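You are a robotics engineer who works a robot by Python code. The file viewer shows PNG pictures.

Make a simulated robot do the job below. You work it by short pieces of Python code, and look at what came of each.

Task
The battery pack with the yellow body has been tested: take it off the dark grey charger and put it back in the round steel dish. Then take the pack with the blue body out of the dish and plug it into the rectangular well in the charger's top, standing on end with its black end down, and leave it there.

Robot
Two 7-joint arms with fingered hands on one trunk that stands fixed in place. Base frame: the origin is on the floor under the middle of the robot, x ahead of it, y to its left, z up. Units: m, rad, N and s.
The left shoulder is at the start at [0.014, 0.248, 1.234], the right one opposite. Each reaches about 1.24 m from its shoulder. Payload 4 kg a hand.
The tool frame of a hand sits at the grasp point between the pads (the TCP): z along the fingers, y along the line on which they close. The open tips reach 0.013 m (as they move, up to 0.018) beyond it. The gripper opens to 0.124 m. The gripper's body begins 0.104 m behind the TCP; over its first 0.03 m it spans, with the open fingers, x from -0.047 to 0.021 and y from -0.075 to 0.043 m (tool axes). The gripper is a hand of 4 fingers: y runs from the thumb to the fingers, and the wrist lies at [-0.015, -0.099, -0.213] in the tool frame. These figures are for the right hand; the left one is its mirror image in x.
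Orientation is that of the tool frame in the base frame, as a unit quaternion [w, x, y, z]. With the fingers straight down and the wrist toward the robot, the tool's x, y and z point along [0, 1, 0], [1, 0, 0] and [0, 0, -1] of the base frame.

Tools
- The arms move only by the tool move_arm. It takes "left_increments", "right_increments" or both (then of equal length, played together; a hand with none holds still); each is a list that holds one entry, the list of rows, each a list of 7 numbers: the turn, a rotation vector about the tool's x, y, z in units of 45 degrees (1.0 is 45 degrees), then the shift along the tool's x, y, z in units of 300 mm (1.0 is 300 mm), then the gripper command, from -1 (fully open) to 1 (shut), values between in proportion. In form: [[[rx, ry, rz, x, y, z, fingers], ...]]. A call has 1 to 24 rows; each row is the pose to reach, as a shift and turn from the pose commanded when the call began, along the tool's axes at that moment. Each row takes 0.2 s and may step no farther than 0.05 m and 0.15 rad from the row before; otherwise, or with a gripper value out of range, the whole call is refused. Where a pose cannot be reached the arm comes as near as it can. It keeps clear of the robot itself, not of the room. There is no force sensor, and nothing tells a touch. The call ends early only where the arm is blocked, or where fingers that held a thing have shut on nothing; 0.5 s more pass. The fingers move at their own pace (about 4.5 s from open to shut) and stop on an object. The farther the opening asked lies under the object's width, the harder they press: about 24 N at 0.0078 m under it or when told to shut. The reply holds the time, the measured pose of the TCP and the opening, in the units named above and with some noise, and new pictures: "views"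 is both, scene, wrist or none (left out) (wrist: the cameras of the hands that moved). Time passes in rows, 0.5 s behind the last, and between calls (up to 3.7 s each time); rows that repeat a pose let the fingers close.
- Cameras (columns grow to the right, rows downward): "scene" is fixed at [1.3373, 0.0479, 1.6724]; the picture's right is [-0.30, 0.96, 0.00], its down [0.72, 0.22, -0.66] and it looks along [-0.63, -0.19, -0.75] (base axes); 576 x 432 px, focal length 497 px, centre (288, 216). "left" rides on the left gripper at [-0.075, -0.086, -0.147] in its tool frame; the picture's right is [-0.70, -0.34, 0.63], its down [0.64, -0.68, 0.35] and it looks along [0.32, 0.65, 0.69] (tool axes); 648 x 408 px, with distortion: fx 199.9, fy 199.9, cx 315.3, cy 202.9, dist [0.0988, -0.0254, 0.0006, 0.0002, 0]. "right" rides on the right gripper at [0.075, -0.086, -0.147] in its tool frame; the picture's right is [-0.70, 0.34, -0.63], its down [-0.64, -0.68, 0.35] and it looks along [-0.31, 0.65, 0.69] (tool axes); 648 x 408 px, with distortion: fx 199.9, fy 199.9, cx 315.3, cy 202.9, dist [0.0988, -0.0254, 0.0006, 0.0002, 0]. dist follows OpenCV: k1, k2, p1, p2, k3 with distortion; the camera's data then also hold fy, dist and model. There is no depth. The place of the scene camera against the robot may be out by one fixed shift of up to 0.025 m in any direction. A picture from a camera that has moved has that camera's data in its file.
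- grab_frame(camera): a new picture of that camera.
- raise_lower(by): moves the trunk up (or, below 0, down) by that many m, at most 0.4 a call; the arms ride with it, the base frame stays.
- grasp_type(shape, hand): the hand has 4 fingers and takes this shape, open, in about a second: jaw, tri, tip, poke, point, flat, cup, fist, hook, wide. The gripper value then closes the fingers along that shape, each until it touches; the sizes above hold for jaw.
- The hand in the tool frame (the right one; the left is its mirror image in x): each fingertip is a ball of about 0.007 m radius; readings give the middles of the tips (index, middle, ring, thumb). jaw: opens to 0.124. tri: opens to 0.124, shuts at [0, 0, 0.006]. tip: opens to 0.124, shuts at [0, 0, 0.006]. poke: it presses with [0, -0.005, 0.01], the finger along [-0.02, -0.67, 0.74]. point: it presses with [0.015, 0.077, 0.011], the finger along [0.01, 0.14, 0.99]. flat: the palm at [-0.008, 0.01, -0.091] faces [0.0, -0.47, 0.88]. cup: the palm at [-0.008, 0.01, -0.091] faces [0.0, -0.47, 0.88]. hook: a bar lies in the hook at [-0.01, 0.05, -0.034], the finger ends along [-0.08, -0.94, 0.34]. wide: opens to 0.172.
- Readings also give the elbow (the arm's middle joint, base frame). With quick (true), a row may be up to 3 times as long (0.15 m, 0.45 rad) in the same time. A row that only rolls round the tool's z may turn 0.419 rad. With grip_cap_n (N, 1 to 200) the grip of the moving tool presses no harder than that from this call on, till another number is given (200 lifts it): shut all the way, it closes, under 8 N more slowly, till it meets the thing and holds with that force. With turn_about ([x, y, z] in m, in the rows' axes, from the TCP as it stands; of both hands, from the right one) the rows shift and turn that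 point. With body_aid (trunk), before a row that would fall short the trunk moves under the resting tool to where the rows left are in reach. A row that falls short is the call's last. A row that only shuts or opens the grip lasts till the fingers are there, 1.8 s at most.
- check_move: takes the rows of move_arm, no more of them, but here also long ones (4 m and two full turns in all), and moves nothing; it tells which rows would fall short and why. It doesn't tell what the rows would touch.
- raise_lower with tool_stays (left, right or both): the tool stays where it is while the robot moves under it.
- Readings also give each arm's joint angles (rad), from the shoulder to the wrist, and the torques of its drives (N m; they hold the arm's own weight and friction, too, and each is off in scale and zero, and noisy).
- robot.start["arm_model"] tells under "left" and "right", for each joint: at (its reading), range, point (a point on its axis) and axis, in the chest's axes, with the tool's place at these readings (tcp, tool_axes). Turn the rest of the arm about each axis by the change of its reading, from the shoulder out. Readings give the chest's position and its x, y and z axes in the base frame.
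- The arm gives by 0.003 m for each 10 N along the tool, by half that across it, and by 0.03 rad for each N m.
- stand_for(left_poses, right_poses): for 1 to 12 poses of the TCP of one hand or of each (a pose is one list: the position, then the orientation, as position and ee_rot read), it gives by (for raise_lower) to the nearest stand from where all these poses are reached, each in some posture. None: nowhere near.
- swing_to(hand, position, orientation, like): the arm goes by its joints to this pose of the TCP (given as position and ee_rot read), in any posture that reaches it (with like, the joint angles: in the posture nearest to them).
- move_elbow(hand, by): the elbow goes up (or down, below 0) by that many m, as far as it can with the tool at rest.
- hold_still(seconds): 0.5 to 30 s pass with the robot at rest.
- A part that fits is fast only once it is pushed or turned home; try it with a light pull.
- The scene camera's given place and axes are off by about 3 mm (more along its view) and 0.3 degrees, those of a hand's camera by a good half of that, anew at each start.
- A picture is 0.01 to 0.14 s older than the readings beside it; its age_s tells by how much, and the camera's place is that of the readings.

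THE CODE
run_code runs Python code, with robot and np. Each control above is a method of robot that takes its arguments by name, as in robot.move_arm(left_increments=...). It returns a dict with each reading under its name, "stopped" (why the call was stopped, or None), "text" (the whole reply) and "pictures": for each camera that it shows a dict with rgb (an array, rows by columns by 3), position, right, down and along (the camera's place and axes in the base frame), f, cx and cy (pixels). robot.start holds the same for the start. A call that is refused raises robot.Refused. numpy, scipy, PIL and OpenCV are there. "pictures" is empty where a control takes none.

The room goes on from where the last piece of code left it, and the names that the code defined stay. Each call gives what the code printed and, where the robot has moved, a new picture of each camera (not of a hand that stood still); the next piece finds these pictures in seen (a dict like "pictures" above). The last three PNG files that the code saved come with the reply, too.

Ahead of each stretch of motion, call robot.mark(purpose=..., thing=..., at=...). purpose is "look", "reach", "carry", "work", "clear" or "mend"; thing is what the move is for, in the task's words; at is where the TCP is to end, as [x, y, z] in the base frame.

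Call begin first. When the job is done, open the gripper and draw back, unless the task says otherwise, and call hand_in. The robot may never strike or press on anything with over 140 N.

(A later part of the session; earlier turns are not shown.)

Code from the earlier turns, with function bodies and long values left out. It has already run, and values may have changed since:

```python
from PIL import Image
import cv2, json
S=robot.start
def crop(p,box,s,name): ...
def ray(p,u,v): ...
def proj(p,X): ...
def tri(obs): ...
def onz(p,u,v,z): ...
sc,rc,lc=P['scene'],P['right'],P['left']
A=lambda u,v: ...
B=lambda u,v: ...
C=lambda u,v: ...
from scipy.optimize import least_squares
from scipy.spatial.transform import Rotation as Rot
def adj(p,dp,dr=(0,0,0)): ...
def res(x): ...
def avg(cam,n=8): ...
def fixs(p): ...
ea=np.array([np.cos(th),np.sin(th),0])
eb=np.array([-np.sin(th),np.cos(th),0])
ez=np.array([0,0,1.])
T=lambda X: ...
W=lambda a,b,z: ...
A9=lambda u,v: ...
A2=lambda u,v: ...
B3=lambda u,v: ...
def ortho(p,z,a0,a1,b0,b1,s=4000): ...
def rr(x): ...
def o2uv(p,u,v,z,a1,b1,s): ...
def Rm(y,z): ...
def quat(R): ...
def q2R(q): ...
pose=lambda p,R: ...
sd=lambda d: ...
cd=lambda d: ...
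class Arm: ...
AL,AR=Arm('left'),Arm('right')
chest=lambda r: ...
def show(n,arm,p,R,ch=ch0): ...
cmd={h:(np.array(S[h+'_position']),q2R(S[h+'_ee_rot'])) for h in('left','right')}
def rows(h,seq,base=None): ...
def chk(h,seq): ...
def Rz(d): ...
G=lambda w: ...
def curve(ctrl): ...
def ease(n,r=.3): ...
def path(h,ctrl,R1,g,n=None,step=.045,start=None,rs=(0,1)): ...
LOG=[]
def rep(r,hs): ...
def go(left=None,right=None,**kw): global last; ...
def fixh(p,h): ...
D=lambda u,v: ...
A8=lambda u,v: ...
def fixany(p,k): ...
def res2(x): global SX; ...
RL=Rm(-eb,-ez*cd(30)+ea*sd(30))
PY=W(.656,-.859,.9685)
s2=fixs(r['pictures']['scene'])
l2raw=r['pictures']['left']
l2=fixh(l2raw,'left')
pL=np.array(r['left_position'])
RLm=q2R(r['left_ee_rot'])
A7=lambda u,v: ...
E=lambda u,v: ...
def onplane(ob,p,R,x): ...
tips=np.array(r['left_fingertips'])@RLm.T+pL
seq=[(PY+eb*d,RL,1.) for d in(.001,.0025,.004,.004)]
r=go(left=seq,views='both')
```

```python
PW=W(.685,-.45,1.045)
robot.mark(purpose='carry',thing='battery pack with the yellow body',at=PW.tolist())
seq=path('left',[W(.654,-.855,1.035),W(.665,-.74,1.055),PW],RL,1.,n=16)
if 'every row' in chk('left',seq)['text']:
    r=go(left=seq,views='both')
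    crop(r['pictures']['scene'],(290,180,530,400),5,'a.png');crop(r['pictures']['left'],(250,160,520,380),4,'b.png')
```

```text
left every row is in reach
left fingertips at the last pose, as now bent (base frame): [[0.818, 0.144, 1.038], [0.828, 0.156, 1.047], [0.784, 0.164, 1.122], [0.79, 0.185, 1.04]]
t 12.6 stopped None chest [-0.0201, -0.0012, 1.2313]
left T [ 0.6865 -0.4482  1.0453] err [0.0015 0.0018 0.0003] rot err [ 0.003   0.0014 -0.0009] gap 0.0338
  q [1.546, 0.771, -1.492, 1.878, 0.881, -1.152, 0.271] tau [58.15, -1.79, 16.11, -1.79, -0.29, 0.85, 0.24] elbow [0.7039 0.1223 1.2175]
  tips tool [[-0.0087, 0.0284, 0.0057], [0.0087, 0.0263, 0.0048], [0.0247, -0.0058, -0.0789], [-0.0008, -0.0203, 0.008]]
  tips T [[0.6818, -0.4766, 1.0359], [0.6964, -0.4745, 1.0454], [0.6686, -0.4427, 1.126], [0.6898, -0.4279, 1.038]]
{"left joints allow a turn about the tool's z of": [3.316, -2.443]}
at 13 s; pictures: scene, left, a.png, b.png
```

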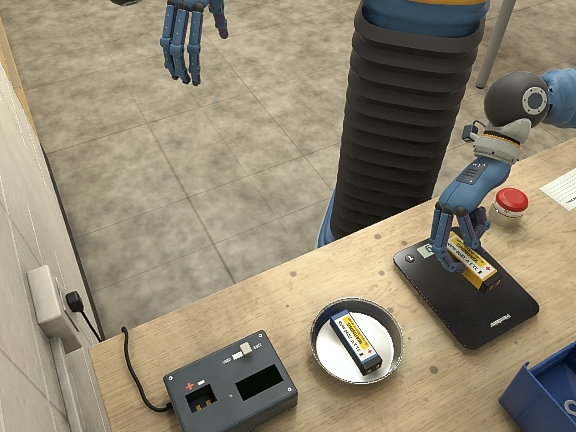

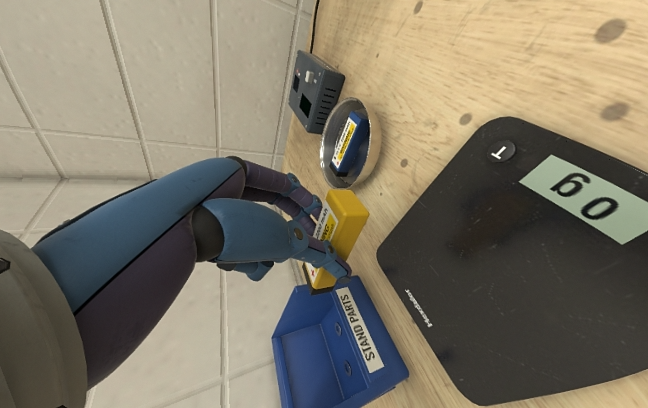

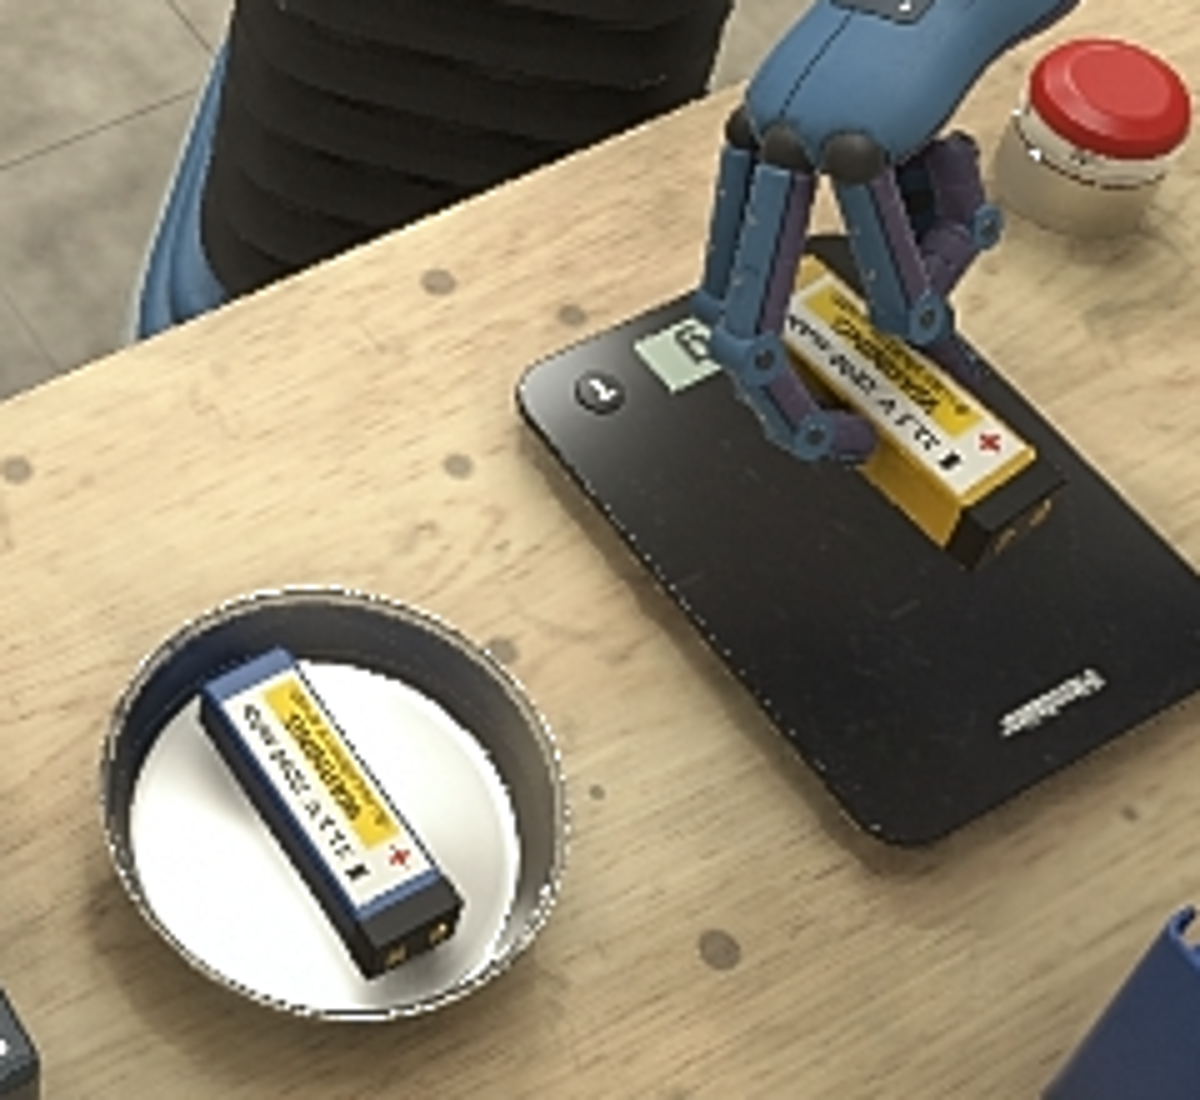

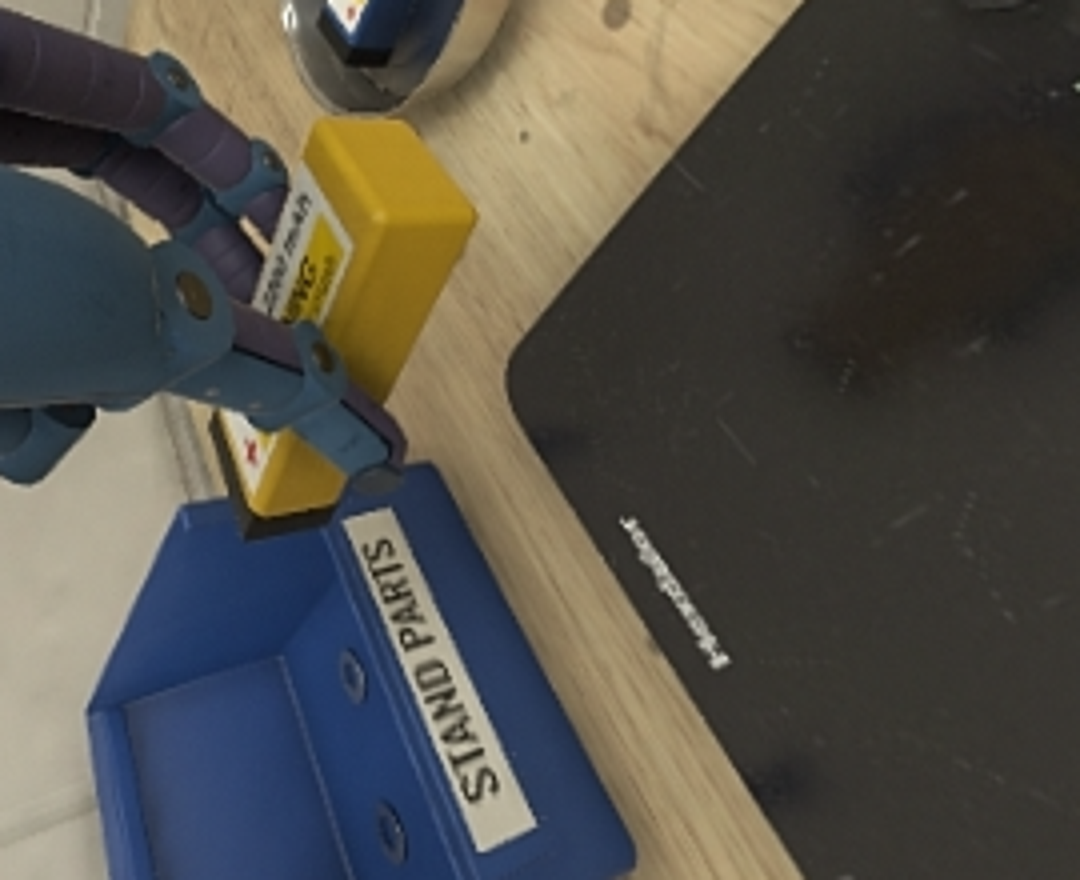

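```python
s3=fixs(avg('scene',5));l3raw=avg('left',5);l3=fixh(l3raw,'left')
HL,HW,HT=.052,.017,.012
F=dict(plus=[.029,.0075,HT],minus=[.027,-.0075,HT],l0p=[-.043,.0138,HT],l0m=[-.043,-.0138,HT],l1p=[.0375,.0138,HT],l1m=[.0375,-.0138,HT])
def fitpack(ob,p0,R0):
    def f(x):
        R=Rot.from_rotvec(x[3:]).as_matrix()@R0
        return np.concatenate([proj(c,p0+x[:3]+R@np.array(F[k] if isinstance(k,str) else k))[0]-[u,v] for k,(c,u,v) in ob])
    s=least_squares(f,np.zeros(6),x_scale=[.001]*3+[.02]*3);print('res',np.round(s.fun,1))
    return p0+s.x[:3],Rot.from_rotvec(s.x[3:]).as_matrix()@R0
RT=np.stack([ea,eb,ez],1)
def overlay(c,polys,box,s,name):
    im=np.array(Image.fromarray(np.asarray(c['rgb']).astype(np.uint8)).crop(box).resize((int((box[2]-box[0])*s),int((box[3]-box[1])*s)),Image.BICUBIC))
    for pl,col in polys:
        pl=np.array(pl);pl=np.concatenate([np.linspace(a,b,8) for a,b in zip(pl[:-1],pl[1:])])
        uv=(proj(c,pl)+.5-box[:2])*s-.5
        cv2.polylines(im,[np.round(uv*16).astype(np.int32)],False,col,1,cv2.LINE_AA,4)
    Image.fromarray(im).save(name)
def packpoly(p,R):
    o=[]
    for u in(-HL,HL):o.append([[u,a*HW,b*HT] for a,b in((1,1),(1,-1),(-1,-1),(-1,1),(1,1))])
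    for a,b in((1,1),(1,-1),(-1,-1),(-1,1)):o.append([[-HL,a*HW,b*HT],[HL,a*HW,b*HT]])
    o=[(np.array(q)@R.T+p,(0,255,0)) for q in o]
    o.append((np.array([F[k] for k in('l0p','l0m','l1m','l1p','l0p')])@R.T+p,(255,0,255)))
    o.append((np.array([F['plus'],F['minus']])@R.T+p,(0,255,255)))
    return o
def px(c,box,s):return lambda u,v:(c,box[0]+u/s-.5,box[1]+v/s-.5)
a_=px(s3,(290,180),5);e_=px(l3,(250,160),4)
py,Ry=fitpack([('plus',a_(990,442)),('minus',a_(950,461)),('l1p',a_(1026,446)),('l1m',a_(958,492)),('l0p',a_(830,272)),('plus',e_(251,452)),('l0p',e_(353,247)),('l0m',e_(303,162)),('l1p',e_(250,497))],W(.69,-.452,1.038),RT)
print(T(py),np.degrees(T(Rot.from_matrix(Ry@RT.T).as_rotvec())))
overlay(s3,packpoly(py,Ry),(420,210,520,310),8,'a.png');overlay(l3,packpoly(py,Ry),(280,170,400,310),7,'b.png')
ch=chest(last)
for ph in(30,):
    Rp=Rm(eb,-ez*cd(ph)+ea*sd(ph));Ri=Rm(-eb,ea*cd(ph)-ez*sd(ph))
    q0=np.array(last['right_joint angles'])
    q1,e=AR.ik(W(.635,-.642,1.0),Rp,[1.47,.4,-1.57,1.1,-.86,1.18,1.05],ch);print(q1,e)
    q2,e=AR.ik(W(.64,-.89,1.08),Ri,[1.45,.5,-1.45,1.12,.44,-.66,2.15],ch);print(q2,e)
    for qa,qb in((q0,q1),(q1,q2)):
      for s in np.linspace(0,1,9):
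        p,R,ps,_=AR.fk(qa+(qb-qa)*s,ch);print(round(s,2),'tcp',T(p).round(3),'z',T(R[:,2]).round(2),'y',T(R[:,1]).round(2),'cam',T(p+R@[.075,-.086,-.147]).round(2),'wr',T(ps[5]).round(2),'el',T(ps[3]).round(2))
```

```text
res [-0.  -0.5 -0.2 -0.4  0.1  0.5  0.5  0.5  0.1  0.  -0.   0.  -0.   0.3  0.1 -0.6  0.  -0. ]
[ 0.6907 -0.4526  1.0411] [3.9176 0.7374 5.2711]
[ 1.5415  0.3874 -1.5622  1.0583 -0.8488  1.2136  1.1227] 2.776392631112683e-05
[ 1.4315  0.5657 -1.4034  1.2103  0.5571 -0.701   2.2079] 1.425228456422445e-05
0.0 tcp [ 0.242 -0.677  1.23 ] z [ 0. -0. -1.] y [ 0.71 -0.71  0.  ] cam [ 0.23 -0.56  1.38] wr [ 0.16 -0.62  1.44] el [-0.23 -0.7   1.17]
0.12 tcp [ 0.315 -0.652  1.203] z [ 0.15  0.34 -0.93] y [ 0.5  -0.84 -0.23] cam [ 0.31 -0.6   1.38] wr [ 0.22 -0.65  1.42] el [-0.19 -0.7   1.17]
0.25 tcp [ 0.385 -0.633  1.182] z [ 0.33  0.57 -0.75] y [ 0.23 -0.82 -0.52] cam [ 0.39 -0.65  1.37] wr [ 0.28 -0.67  1.39] el [-0.15 -0.7   1.17]
0.38 tcp [ 0.451 -0.623  1.161] z [ 0.52  0.64 -0.56] y [-0.07 -0.62 -0.78] cam [ 0.44 -0.7   1.33] wr [ 0.33 -0.69  1.35] el [-0.11 -0.7   1.18]
0.5 tcp [ 0.509 -0.623  1.135] z [ 0.7   0.57 -0.44] y [-0.35 -0.27 -0.9 ] cam [ 0.48 -0.74  1.28] wr [ 0.39 -0.71  1.32] el [-0.07 -0.7   1.18]
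0.62 tcp [ 0.557 -0.63   1.101] z [ 0.81  0.39 -0.44] y [-0.53  0.17 -0.83] cam [ 0.5  -0.77  1.21] wr [ 0.43 -0.72  1.28] el [-0.04 -0.69  1.19]
0.75 tcp [ 0.593 -0.637  1.063] z [ 0.82  0.19 -0.54] y [-0.54  0.59 -0.6 ] cam [ 0.5  -0.78  1.15] wr [ 0.48 -0.73  1.25] el [-0.   -0.68  1.19]
0.88 tcp [ 0.618 -0.642  1.027] z [ 0.7   0.04 -0.71] y [-0.35  0.89 -0.29] cam [ 0.5  -0.76  1.11] wr [ 0.51 -0.73  1.22] el [ 0.03 -0.67  1.2 ]
1.0 tcp [ 0.635 -0.642  1.   ] z [ 0.5  -0.   -0.87] y [ 0.  1. -0.] cam [ 0.5  -0.73  1.09] wr [ 0.54 -0.74  1.19] el [ 0.07 -0.65  1.21]
0.0 tcp [ 0.635 -0.642  1.   ] z [ 0.5  -0.   -0.87] y [ 0.  1. -0.] cam [ 0.5  -0.73  1.09] wr [ 0.54 -0.74  1.19] el [ 0.07 -0.65  1.21]
0.12 tcp [ 0.67  -0.639  1.034] z [ 0.59  0.05 -0.8 ] y [0.25 0.94 0.25] cam [ 0.5  -0.7   1.09] wr [ 0.53 -0.75  1.19] el [ 0.06 -0.65  1.2 ]
0.25 tcp [ 0.697 -0.652  1.071] z [ 0.67  0.09 -0.74] y [0.45 0.74 0.5 ] cam [ 0.52 -0.68  1.1 ] wr [ 0.52 -0.75  1.19] el [ 0.05 -0.66  1.2 ]
0.38 tcp [ 0.715 -0.681  1.104] z [ 0.73  0.12 -0.68] y [0.58 0.42 0.7 ] cam [ 0.53 -0.67  1.13] wr [ 0.51 -0.76  1.18] el [ 0.04 -0.66  1.19]
0.5 tcp [ 0.721 -0.721  1.129] z [ 0.78  0.13 -0.61] y [0.61 0.04 0.79] cam [ 0.54 -0.67  1.16] wr [ 0.5  -0.77  1.18] el [ 0.03 -0.67  1.19]
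0.62 tcp [ 0.717 -0.769  1.14 ] z [ 0.82  0.12 -0.55] y [ 0.56 -0.36  0.75] cam [ 0.56 -0.69  1.18] wr [ 0.48 -0.77  1.18] el [ 0.01 -0.67  1.18]
0.75 tcp [ 0.701 -0.818  1.135] z [ 0.86  0.1  -0.51] y [ 0.42 -0.7   0.58] cam [ 0.56 -0.72  1.21] wr [ 0.47 -0.78  1.18] el [ 0.   -0.68  1.18]
0.88 tcp [ 0.675 -0.86   1.114] z [ 0.87  0.05 -0.49] y [ 0.23 -0.92  0.31] cam [ 0.56 -0.76  1.22] wr [ 0.46 -0.79  1.17] el [-0.01 -0.68  1.17]
1.0 tcp [ 0.64 -0.89  1.08] z [ 0.87  0.   -0.5 ] y [ 0. -1. -0.] cam [ 0.55 -0.8   1.22] wr [ 0.45 -0.79  1.17] el [-0.02 -0.68  1.17]
at 13 s; pictures: a.png, b.png
```

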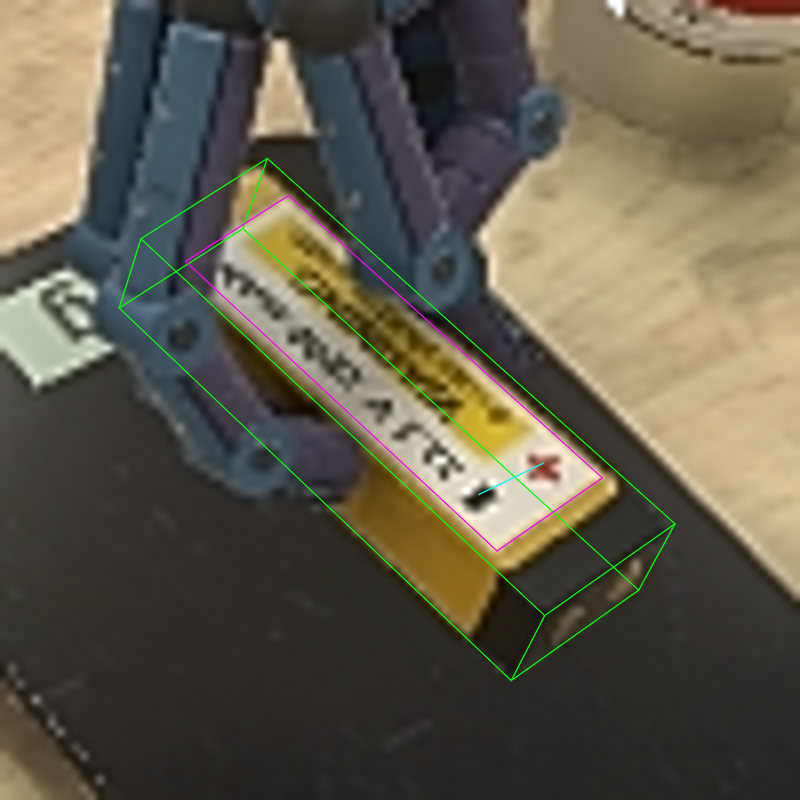

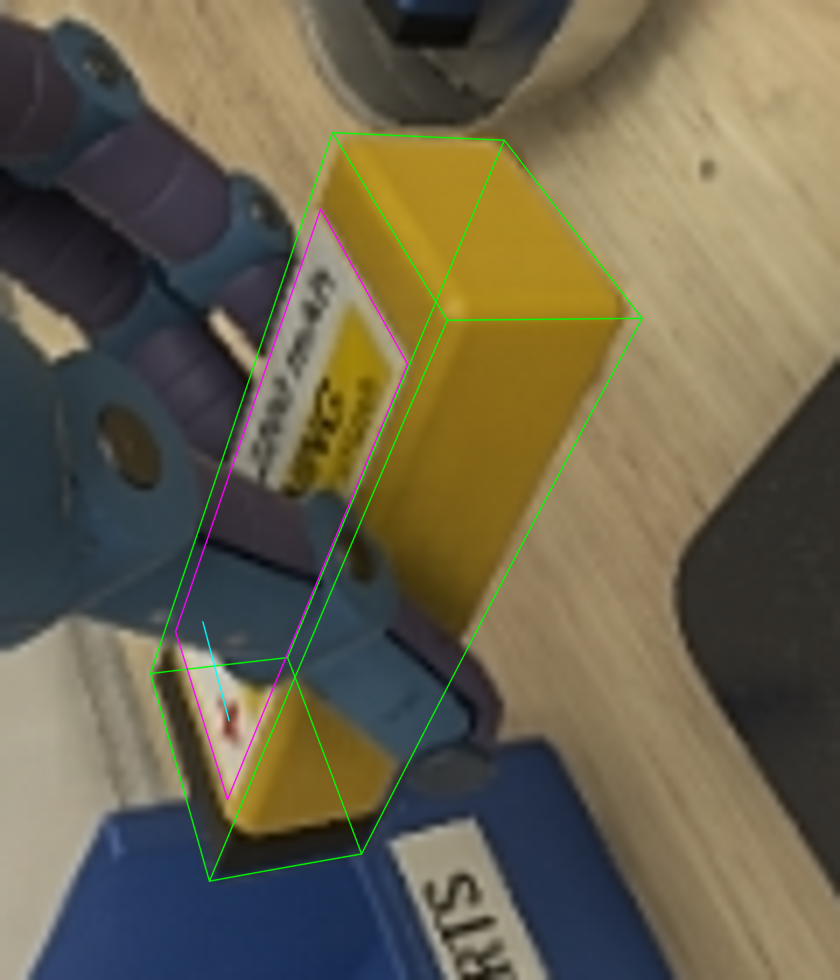

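```python
pLm=np.array(last['left_position']);RLm=q2R(last['left_ee_rot'])
Yin=(RLm.T@(py-pLm),RLm.T@Ry)
def swing(h,p,R,like):
    global last
    r=robot.swing_to(hand=h,position=[float(v) for v in p],orientation=[float(v) for v in quat(R)],like=[float(v) for v in like])
    cmd[h]=(p.copy(),R.copy());last=r;LOG.append(r);rep(r,[h]);return r
Rp=Rm(eb,-ez*cd(30)+ea*sd(30))
pp=W(.625,-.652,1.015)
q1,e=AR.ik(pp,Rp,[1.5,.42,-1.57,1.1,-.86,1.18,1.05],ch);print(q1,e)
robot.mark(purpose='reach',thing='pack with the blue body',at=W(.662,-.643,.932).tolist())
r=robot.grasp_type(shape='tri',hand='right')
r=swing('right',pp,Rp,q1)
```

```text
[ 1.5591  0.4075 -1.564   1.0678 -0.8372  1.2298  1.1232] 1.4633321932129365e-05
t 19.4 stopped None chest [-0.0174, 0.0022, 1.2316]
right T [ 0.6254 -0.6523  1.0145] err [ 0.0004 -0.0003 -0.0005] rot err [-0.0003 -0.0014 -0.0018] gap 0.1239
  q [1.571, 0.426, -1.571, 1.107, -0.836, 1.213, 1.138] tau [62.74, 0.51, 26.0, -2.15, 1.15, 0.03, 0.09] elbow [ 0.0508 -0.6595  1.2212]
  tips tool [[0.0086, 0.069, 0.0053], [-0.009, 0.0693, 0.0051], [-0.0243, -0.0114, -0.0669], [0.0001, -0.0687, 0.001]]
  tips T [[0.6208, -0.5833, 1.0056], [0.6359, -0.583, 1.0146], [0.6129, -0.6637, 1.0846], [0.6257, -0.721, 1.0136]]
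at 19 s; pictures: scene, right
```

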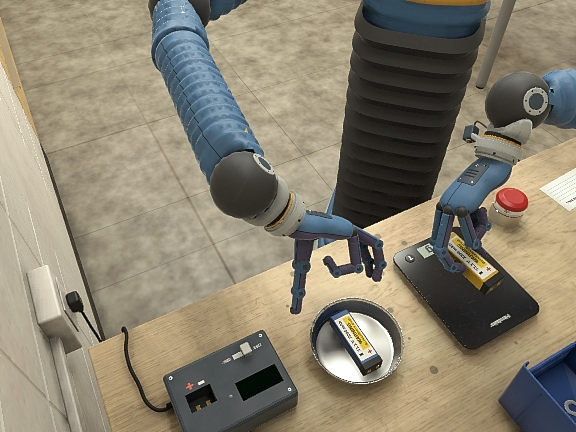

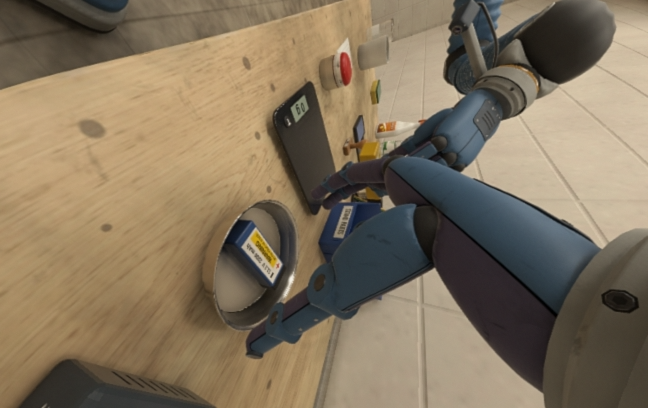

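```python
s4raw=avg('scene',6);s4=fixs(s4raw);r4raw=avg('right',6);r4=fixh(r4raw,'right')
pb=W(.6795,-.6397,.9267)
overlay(s4,packpoly(pb,RT),(305,290,410,390),9,'a.png');overlay(r4,packpoly(pb,RT),(200,195,310,305),9,'b.png')
crop(r4,(200,195,310,305),9,'c.png')
o,d=ray(s4,*A9(300,745)[1:]);print('well floor',T(o+d*(.645-o@ea)/(d@ea)))
o,d=ray(s4,*A9(500,657)[1:]);print('well floor',T(o+d*(.645-o@ea)/(d@ea)))
```

```text
well floor [ 0.645  -0.9132  0.9249]
well floor [ 0.645  -0.8781  0.9206]
at 19 s; pictures: a.png, b.png, c.png
```

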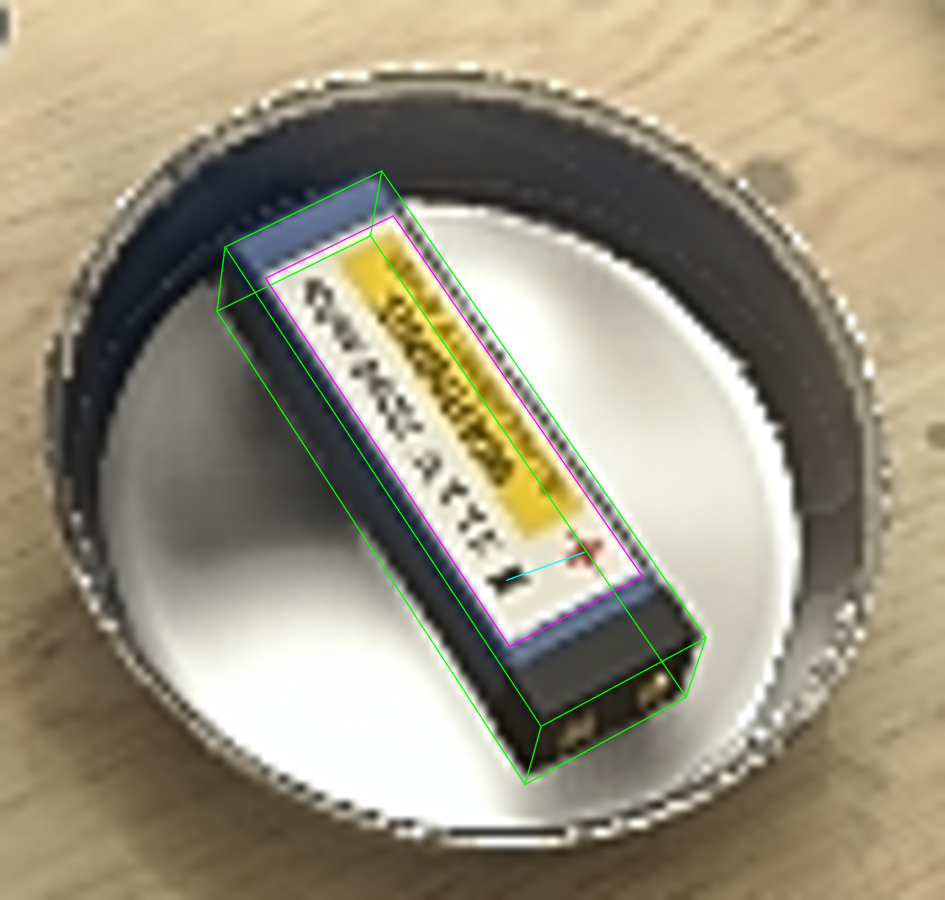

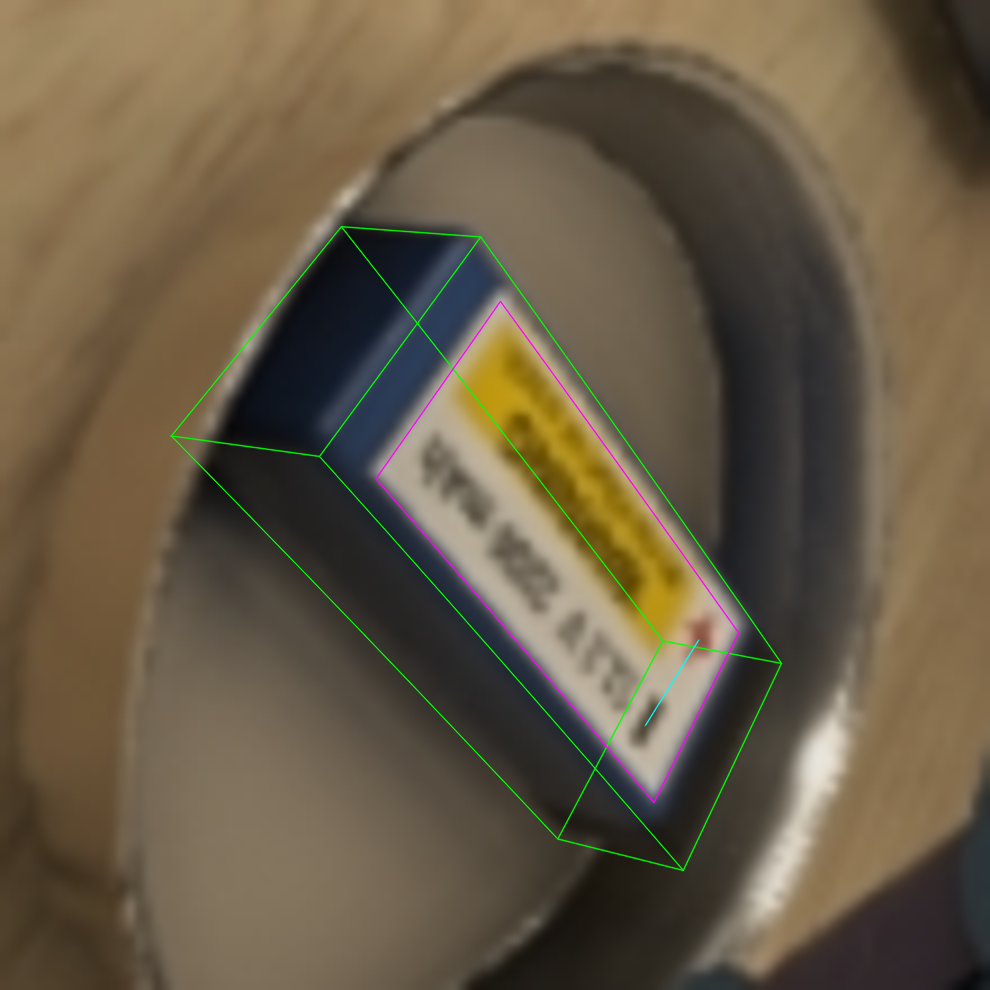

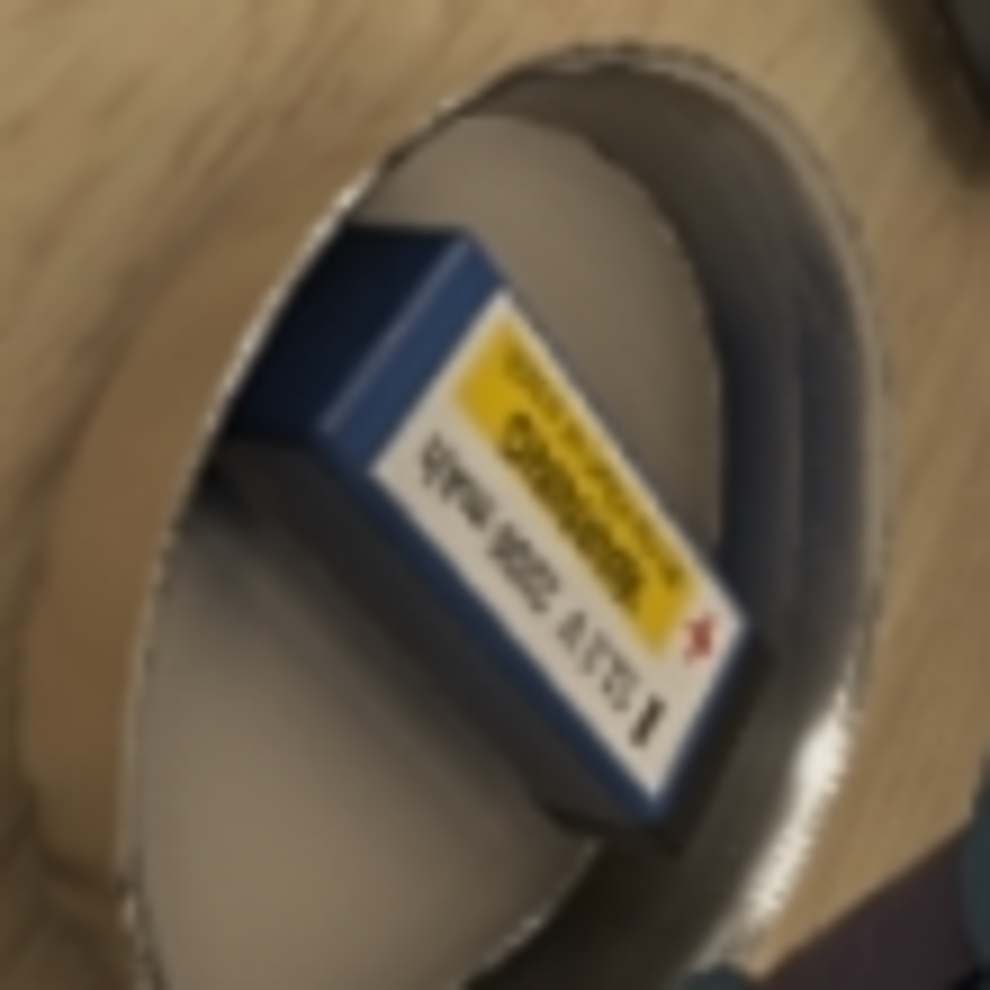

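```python
PB=W(.659,-.642,.9325)
seq=path('right',[W(.652,-.643,.99),PB],Rp,G(.052),n=60)
X=np.array([s[0] for s in seq]);L=np.r_[0,np.cumsum(np.linalg.norm(np.diff(X,axis=0),axis=1))]
fr=[.02,.05,.09,.13,.18,.23,.29,.35,.42,.50,.60,.71,.82,.92,.98,1]
seq=[(np.array([np.interp(f*L[-1],L,X[:,i]) for i in range(3)]),Rp,G(.052)) for f in fr]
if 'every row' in chk('right',seq)['text']:
    r=go(right=seq,views='both')
    overlay(fixs(r['pictures']['scene']),packpoly(pb,RT),(295,280,410,390),9,'a.png');overlay(fixh(r['pictures']['right'],'right'),packpoly(pb,RT),(200,130,400,350),5,'b.png')
```

```text
right every row is in reach
right fingertips at the last pose, as now bent (base frame): [[0.867, 0.057, 0.924], [0.878, 0.068, 0.933], [0.919, -0.005, 1.003], [0.969, -0.036, 0.932]]
t 22.7 stopped None chest [-0.0175, 0.0019, 1.2303]
right T [ 0.6586 -0.6422  0.9337] err [-0.0004 -0.0002  0.0012] rot err [-0.0005 -0.0019 -0.0011] gap 0.0514
  q [1.485, 0.339, -1.578, 0.986, -0.855, 1.18, 1.059] tau [65.67, 1.43, 23.91, -0.83, 1.07, -0.18, 0.06] elbow [ 0.0908 -0.6365  1.179 ]
  tips tool [[0.0095, 0.0328, 0.0047], [-0.0075, 0.0332, 0.005], [-0.0243, -0.0114, -0.0669], [0.0004, -0.0341, 0.0057]]
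  tips T [[0.6528, -0.6094, 0.9249], [0.6676, -0.609, 0.9331], [0.6461, -0.6535, 1.0038], [0.6611, -0.6763, 0.9286]]
{"right joints allow a turn about the tool's z of": [4.887, -4.014]}
at 23 s; pictures: scene, right, a.png, b.png
```

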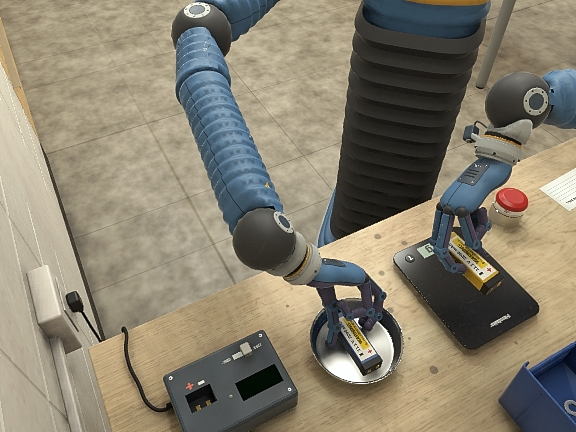

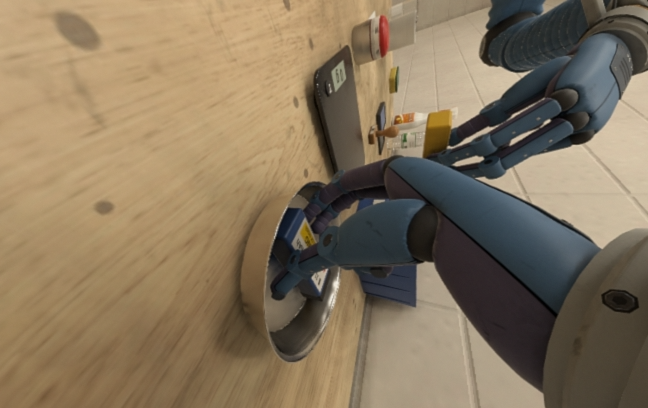

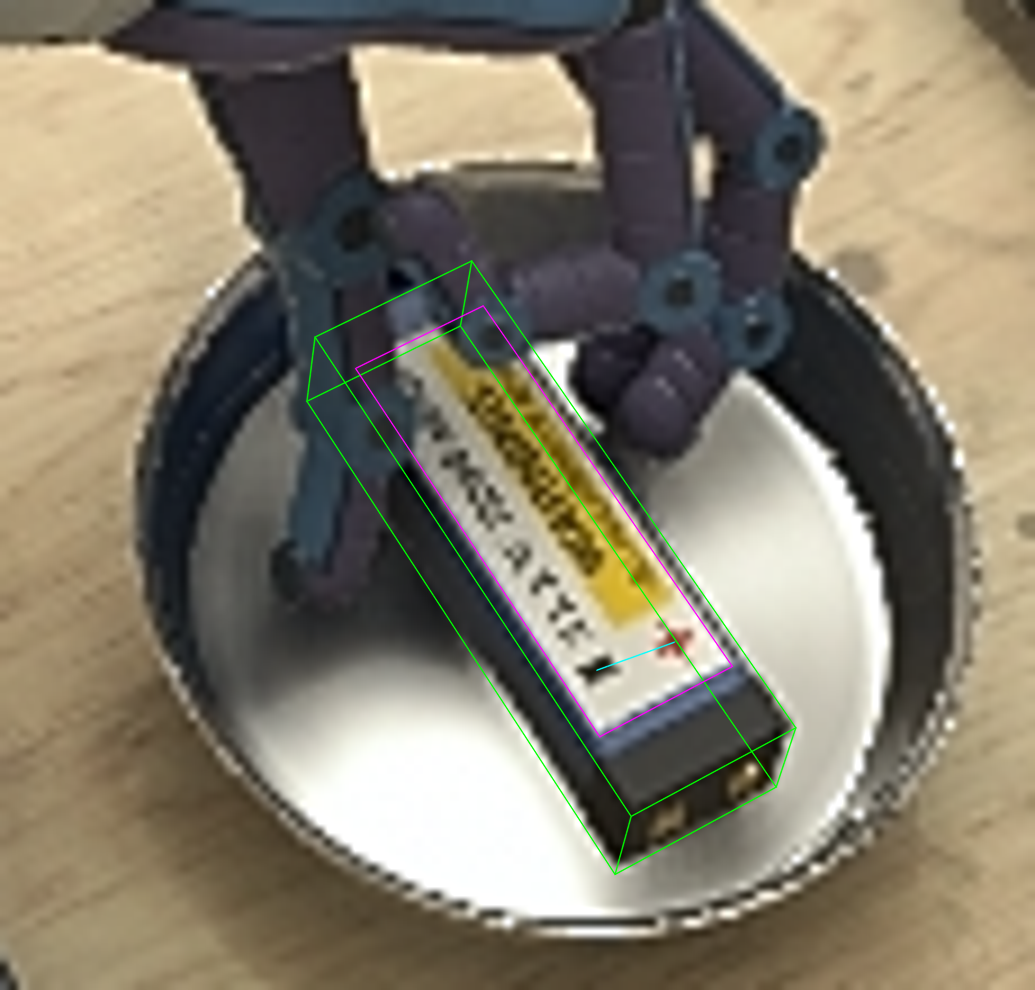

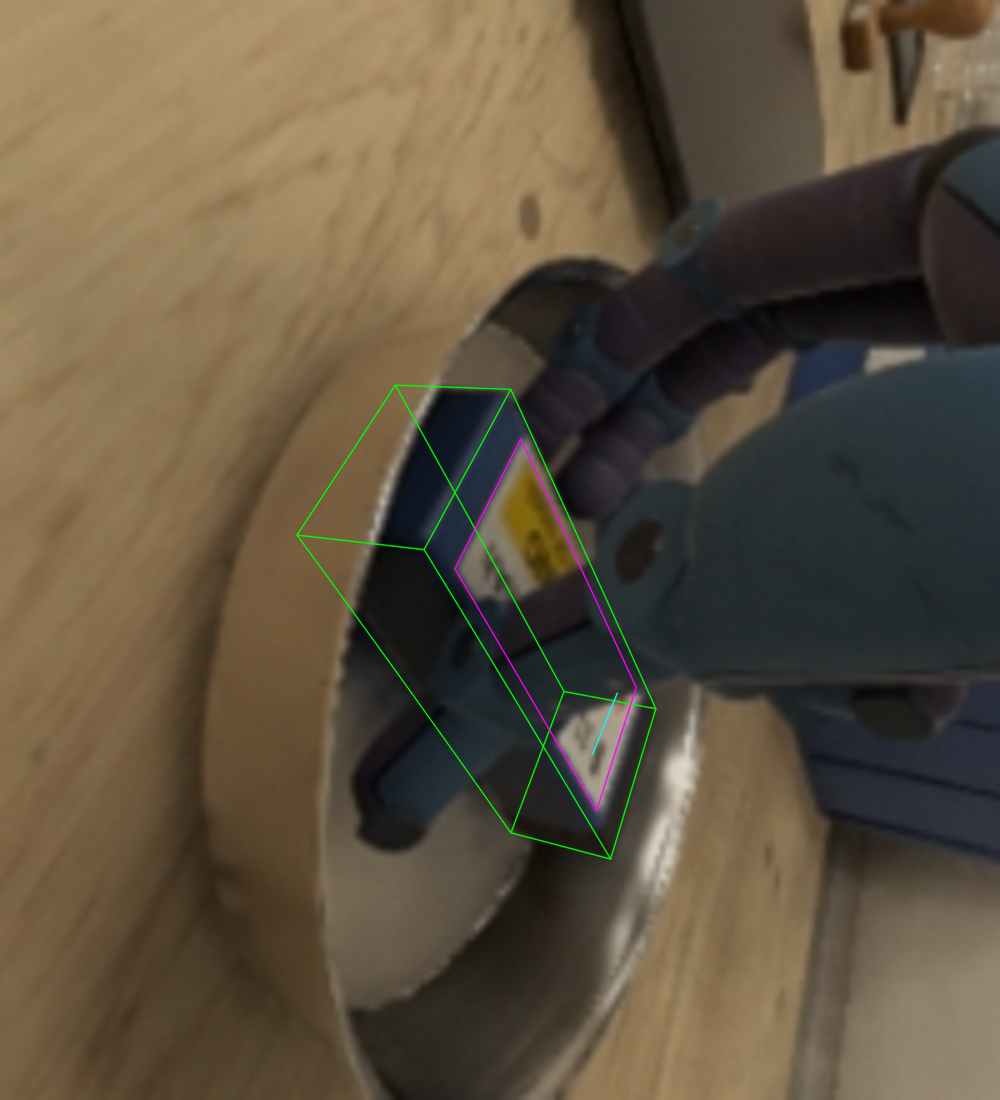

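```python
PB2=W(.659,-.643,.9318)
r=go(right=[(PB2,Rp,1.)]*5)
if .028<r['right_finger_gap']<.042:
    pu=W(.645,-.655,1.01)
    robot.mark(purpose='carry',thing='pack with the blue body',at=pu.tolist())
    r=go(right=path('right',[W(.659,-.643,.975),pu],Rp,1.,n=6),views='both')
    s5=fixs(avg('scene',5));r5raw=avg('right',5);r5=fixh(r5raw,'right')
    crop(s5,(285,250,410,390),7,'a.png');crop(r5,(230,160,380,330),6,'b.png')
```

```text
t 24.2 stopped None chest [-0.0178, 0.0017, 1.2303]
right T [ 0.6592 -0.6432  0.9327] err [ 0.0002 -0.0002  0.0009] rot err [ 0.002  -0.0008 -0.0004] gap 0.0368
  q [1.484, 0.337, -1.576, 0.981, -0.853, 1.183, 1.056] tau [62.16, 1.94, 22.27, -1.38, 0.88, 0.0, 0.1] elbow [ 0.0908 -0.6343  1.1757]
  tips tool [[0.0079, 0.0275, 0.0051], [-0.0082, 0.0273, 0.0053], [-0.0245, -0.0088, -0.0749], [-0.0002, -0.0208, 0.0077]]
  tips T [[0.6549, -0.6157, 0.9244], [0.6689, -0.6159, 0.9323], [0.6429, -0.6521, 1.0098], [0.6632, -0.664, 0.9261]]
{"right joints allow a turn about the tool's z of": [4.887, -4.014]}
t 26.1 stopped None chest [-0.0173, 0.0017, 1.2303]
right T [ 0.6455 -0.6551  1.0099] err [ 0.0005 -0.0001 -0.0001] rot err [-0.0001  0.0027 -0.0037] gap 0.0348
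  q [1.56, 0.377, -1.557, 1.026, -0.843, 1.237, 1.119] tau [67.88, 0.33, 26.14, -1.63, 1.27, -0.4, 0.04] elbow [ 0.0727 -0.6476  1.2159]
  tips tool [[0.0088, 0.0276, 0.0051], [-0.0082, 0.0273, 0.0053], [-0.0243, -0.0055, -0.0787], [-0.0002, -0.0208, 0.0077]]
  tips T [[0.6405, -0.6275, 1.0011], [0.6554, -0.6279, 1.0094], [0.6274, -0.6606, 1.0903], [0.6494, -0.6759, 1.0033]]
{"right joints allow a turn about the tool's z of": [4.887, -6.109]}
at 26 s; pictures: scene, right, a.png, b.png
```

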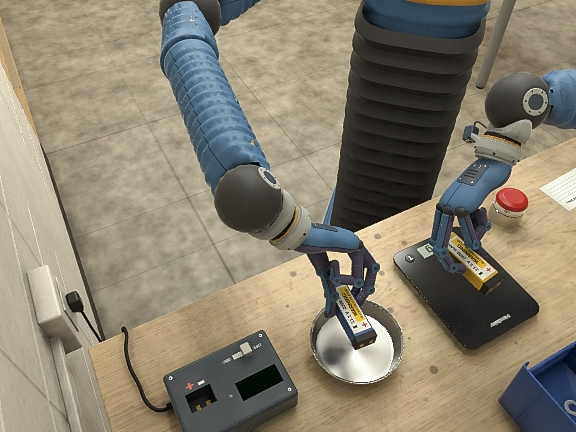

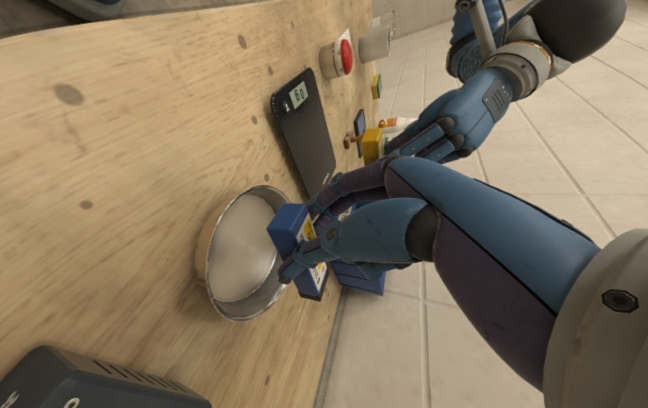

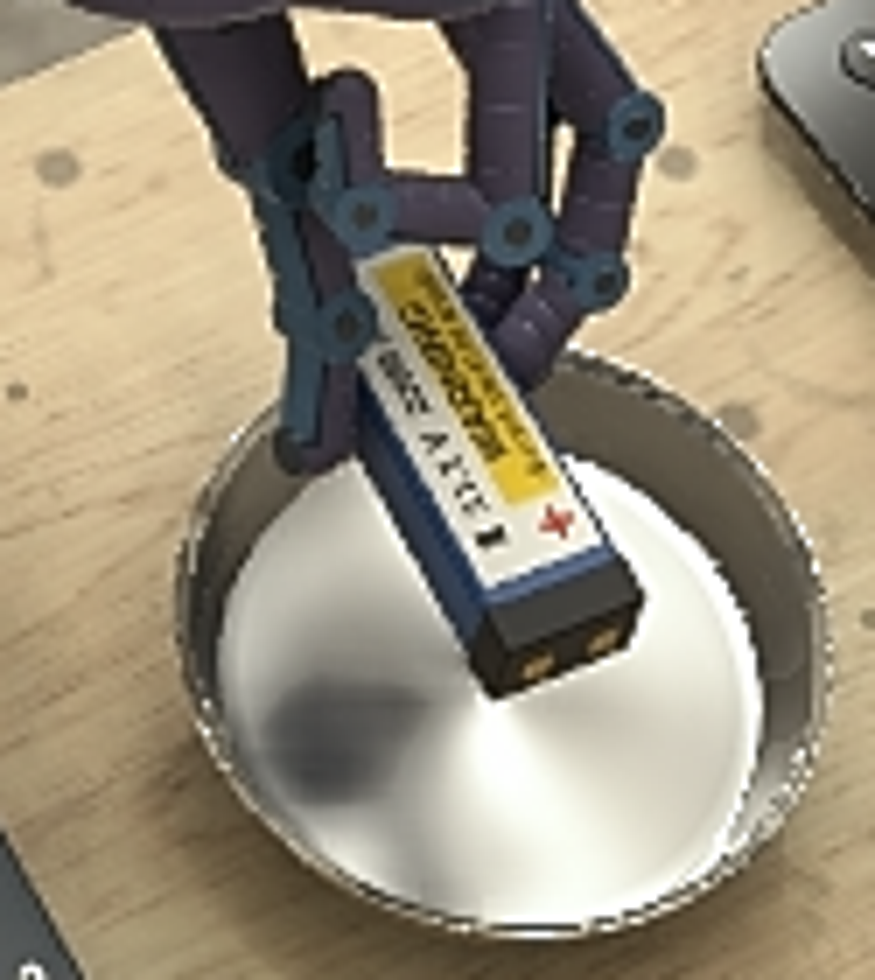

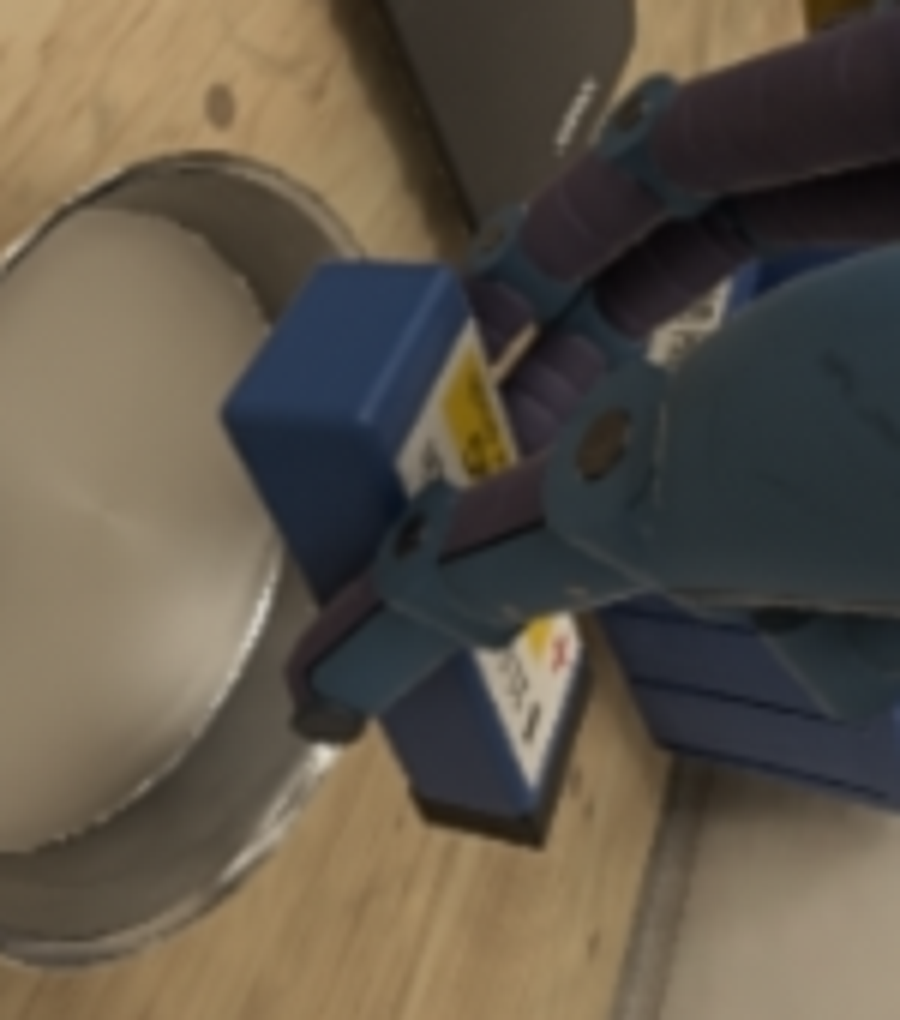

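```python
a_=px(s5,(285,250),7);e_=px(r5,(230,160),6)
pb5,Rb5=fitpack([('plus',a_(556,521)),('minus',a_(491,539)),('l1p',a_(603,541)),('l1m',a_(488,590)),('l0p',a_(424,242)),('plus',e_(559,654)),('minus',e_(531,726)),('l0p',e_(471,316)),('l0m',e_(396,463)),('l1m',e_(533,793)),('l1p',e_(582,646))],W(.665,-.652,1.004),RT)
print(T(pb5),np.degrees(T(Rot.from_matrix(Rb5@RT.T).as_rotvec())))
overlay(s5,packpoly(pb5,Rb5),(315,265,400,360),10,'a.png');overlay(r5,packpoly(pb5,Rb5),(250,190,350,315),8,'b.png')
def toolfromcam(c,h):
    c0=rc if h=='right' else lc
    C0=np.array([c0['right'],c0['down'],c0['along']]);C1=np.array([c['right'],c['down'],c['along']])
    D_=Rot.from_matrix(C1.T@C0).as_matrix()
    return c['position']+D_@(np.array(S[h+'_position'])-c0['position']),D_@q2R(S[h+'_ee_rot'])
pm,Rm_=np.array(last['right_position']),q2R(last['right_ee_rot'])
print(T(pm),T(toolfromcam(r5raw,'right')[0]))
pm,Rm_=cmd['right']
Bin=(Rm_.T@(pb5-pm),Rm_.T@Rb5);print(Bin)
RB=np.stack([-ez,-eb,-ea],1);print(np.linalg.det(RB))
def toolfor(pc,Rc,inh):
    R=Rc@inh[1].T;return pc-R@inh[0],R
wc=[onz(s4,*A9(*uv)[1:],.9528) for uv in((268,685),(490,573),(557,724),(334,840))];print([T(w) for w in wc]);WC=np.mean(wc,0);print(T(WC))
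pI,RI=toolfor(WC+ez*(.052+.04),RB,Bin);print(T(pI),[T(v) for v in RI.T])
ch=chest(last);qa=np.array(last['right_joint angles'])
q2,e=AR.ik(pI,RI,[1.45,.5,-1.45,1.12,.44,-.66,2.15],ch);print(q2,e)
print(AR.ik(pI-ez*.08,RI,q2,ch))
for s in np.linspace(0,1,9):
    p,R,ps,_=AR.fk(qa+(q2-qa)*s,ch);print(round(s,2),'tcp',T(p).round(3),'end',T(p+R@(Bin[0]+Bin[1][:,0]*.052)).round(3),'knuckle',T(p+R@[0,.07,-.04]).round(3))
```

```text
res [ 0.1 -0.1 -0.3 -0.4 -0.   0.4 -0.3 -0.1  0.3 -0.4  0.3 -0.4  0.  -0.8 -0.2  1.5 -0.  -0.4  0.1 -0.3 -0.2  0.7]
[ 0.6658 -0.6497  1.0039] [-1.5775  1.324  -4.9733]
[ 0.6455 -0.6551  1.0099] [ 0.6439 -0.6551  1.012 ]
(array([-0.015 ,  0.0053,  0.0157]), array([[-0.8516, -0.0605, -0.5207],
       [-0.087 ,  0.9959,  0.0265],
       [ 0.5169,  0.0679, -0.8533]]))
1.0
[array([ 0.6453, -0.9143,  0.9528]), array([ 0.6448, -0.8757,  0.9528]), array([ 0.673 , -0.8756,  0.9528]), array([ 0.6735, -0.9137,  0.9528])]
[ 0.6591 -0.8948  0.9528]
[ 0.6536 -0.8876  1.0652] [array([0.5207, 0.0605, 0.8516]), array([-0.0265, -0.9959,  0.087 ]), array([ 0.8533, -0.0679, -0.5169])]
[ 1.4137  0.5384 -1.4068  1.2048  0.4142 -0.7343  2.2607] 1.1266705655612914e-05
(array([ 1.3258,  0.5182, -1.4075,  1.1613,  0.2951, -0.6758,  2.3444]), np.float64(4.193270640751592e-05))
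0.0 tcp [ 0.642 -0.651  1.016] end [ 0.715 -0.651  1.008] knuckle [ 0.623 -0.581  1.05 ]
0.12 tcp [ 0.679 -0.648  1.043] end [ 0.749 -0.666  1.041] knuckle [ 0.673 -0.583  1.091]
0.25 tcp [ 0.707 -0.659  1.073] end [ 0.771 -0.694  1.069] knuckle [ 0.713 -0.609  1.136]
0.38 tcp [ 0.726 -0.684  1.101] end [ 0.779 -0.733  1.089] knuckle [ 0.738 -0.656  1.176]
0.5 tcp [ 0.734 -0.721  1.122] end [ 0.774 -0.776  1.095] knuckle [ 0.747 -0.72   1.201]
0.62 tcp [ 0.73  -0.766  1.129] end [ 0.759 -0.818  1.087] knuckle [ 0.737 -0.792  1.205]
0.75 tcp [ 0.716 -0.813  1.122] end [ 0.733 -0.855  1.065] knuckle [ 0.711 -0.862  1.186]
0.88 tcp [ 0.69  -0.855  1.1  ] end [ 0.7   -0.881  1.033] knuckle [ 0.671 -0.919  1.146]
1.0 tcp [ 0.654 -0.888  1.065] end [ 0.659 -0.895  0.993] knuckle [ 0.618 -0.955  1.092]
at 26 s; pictures: a.png, b.png
```

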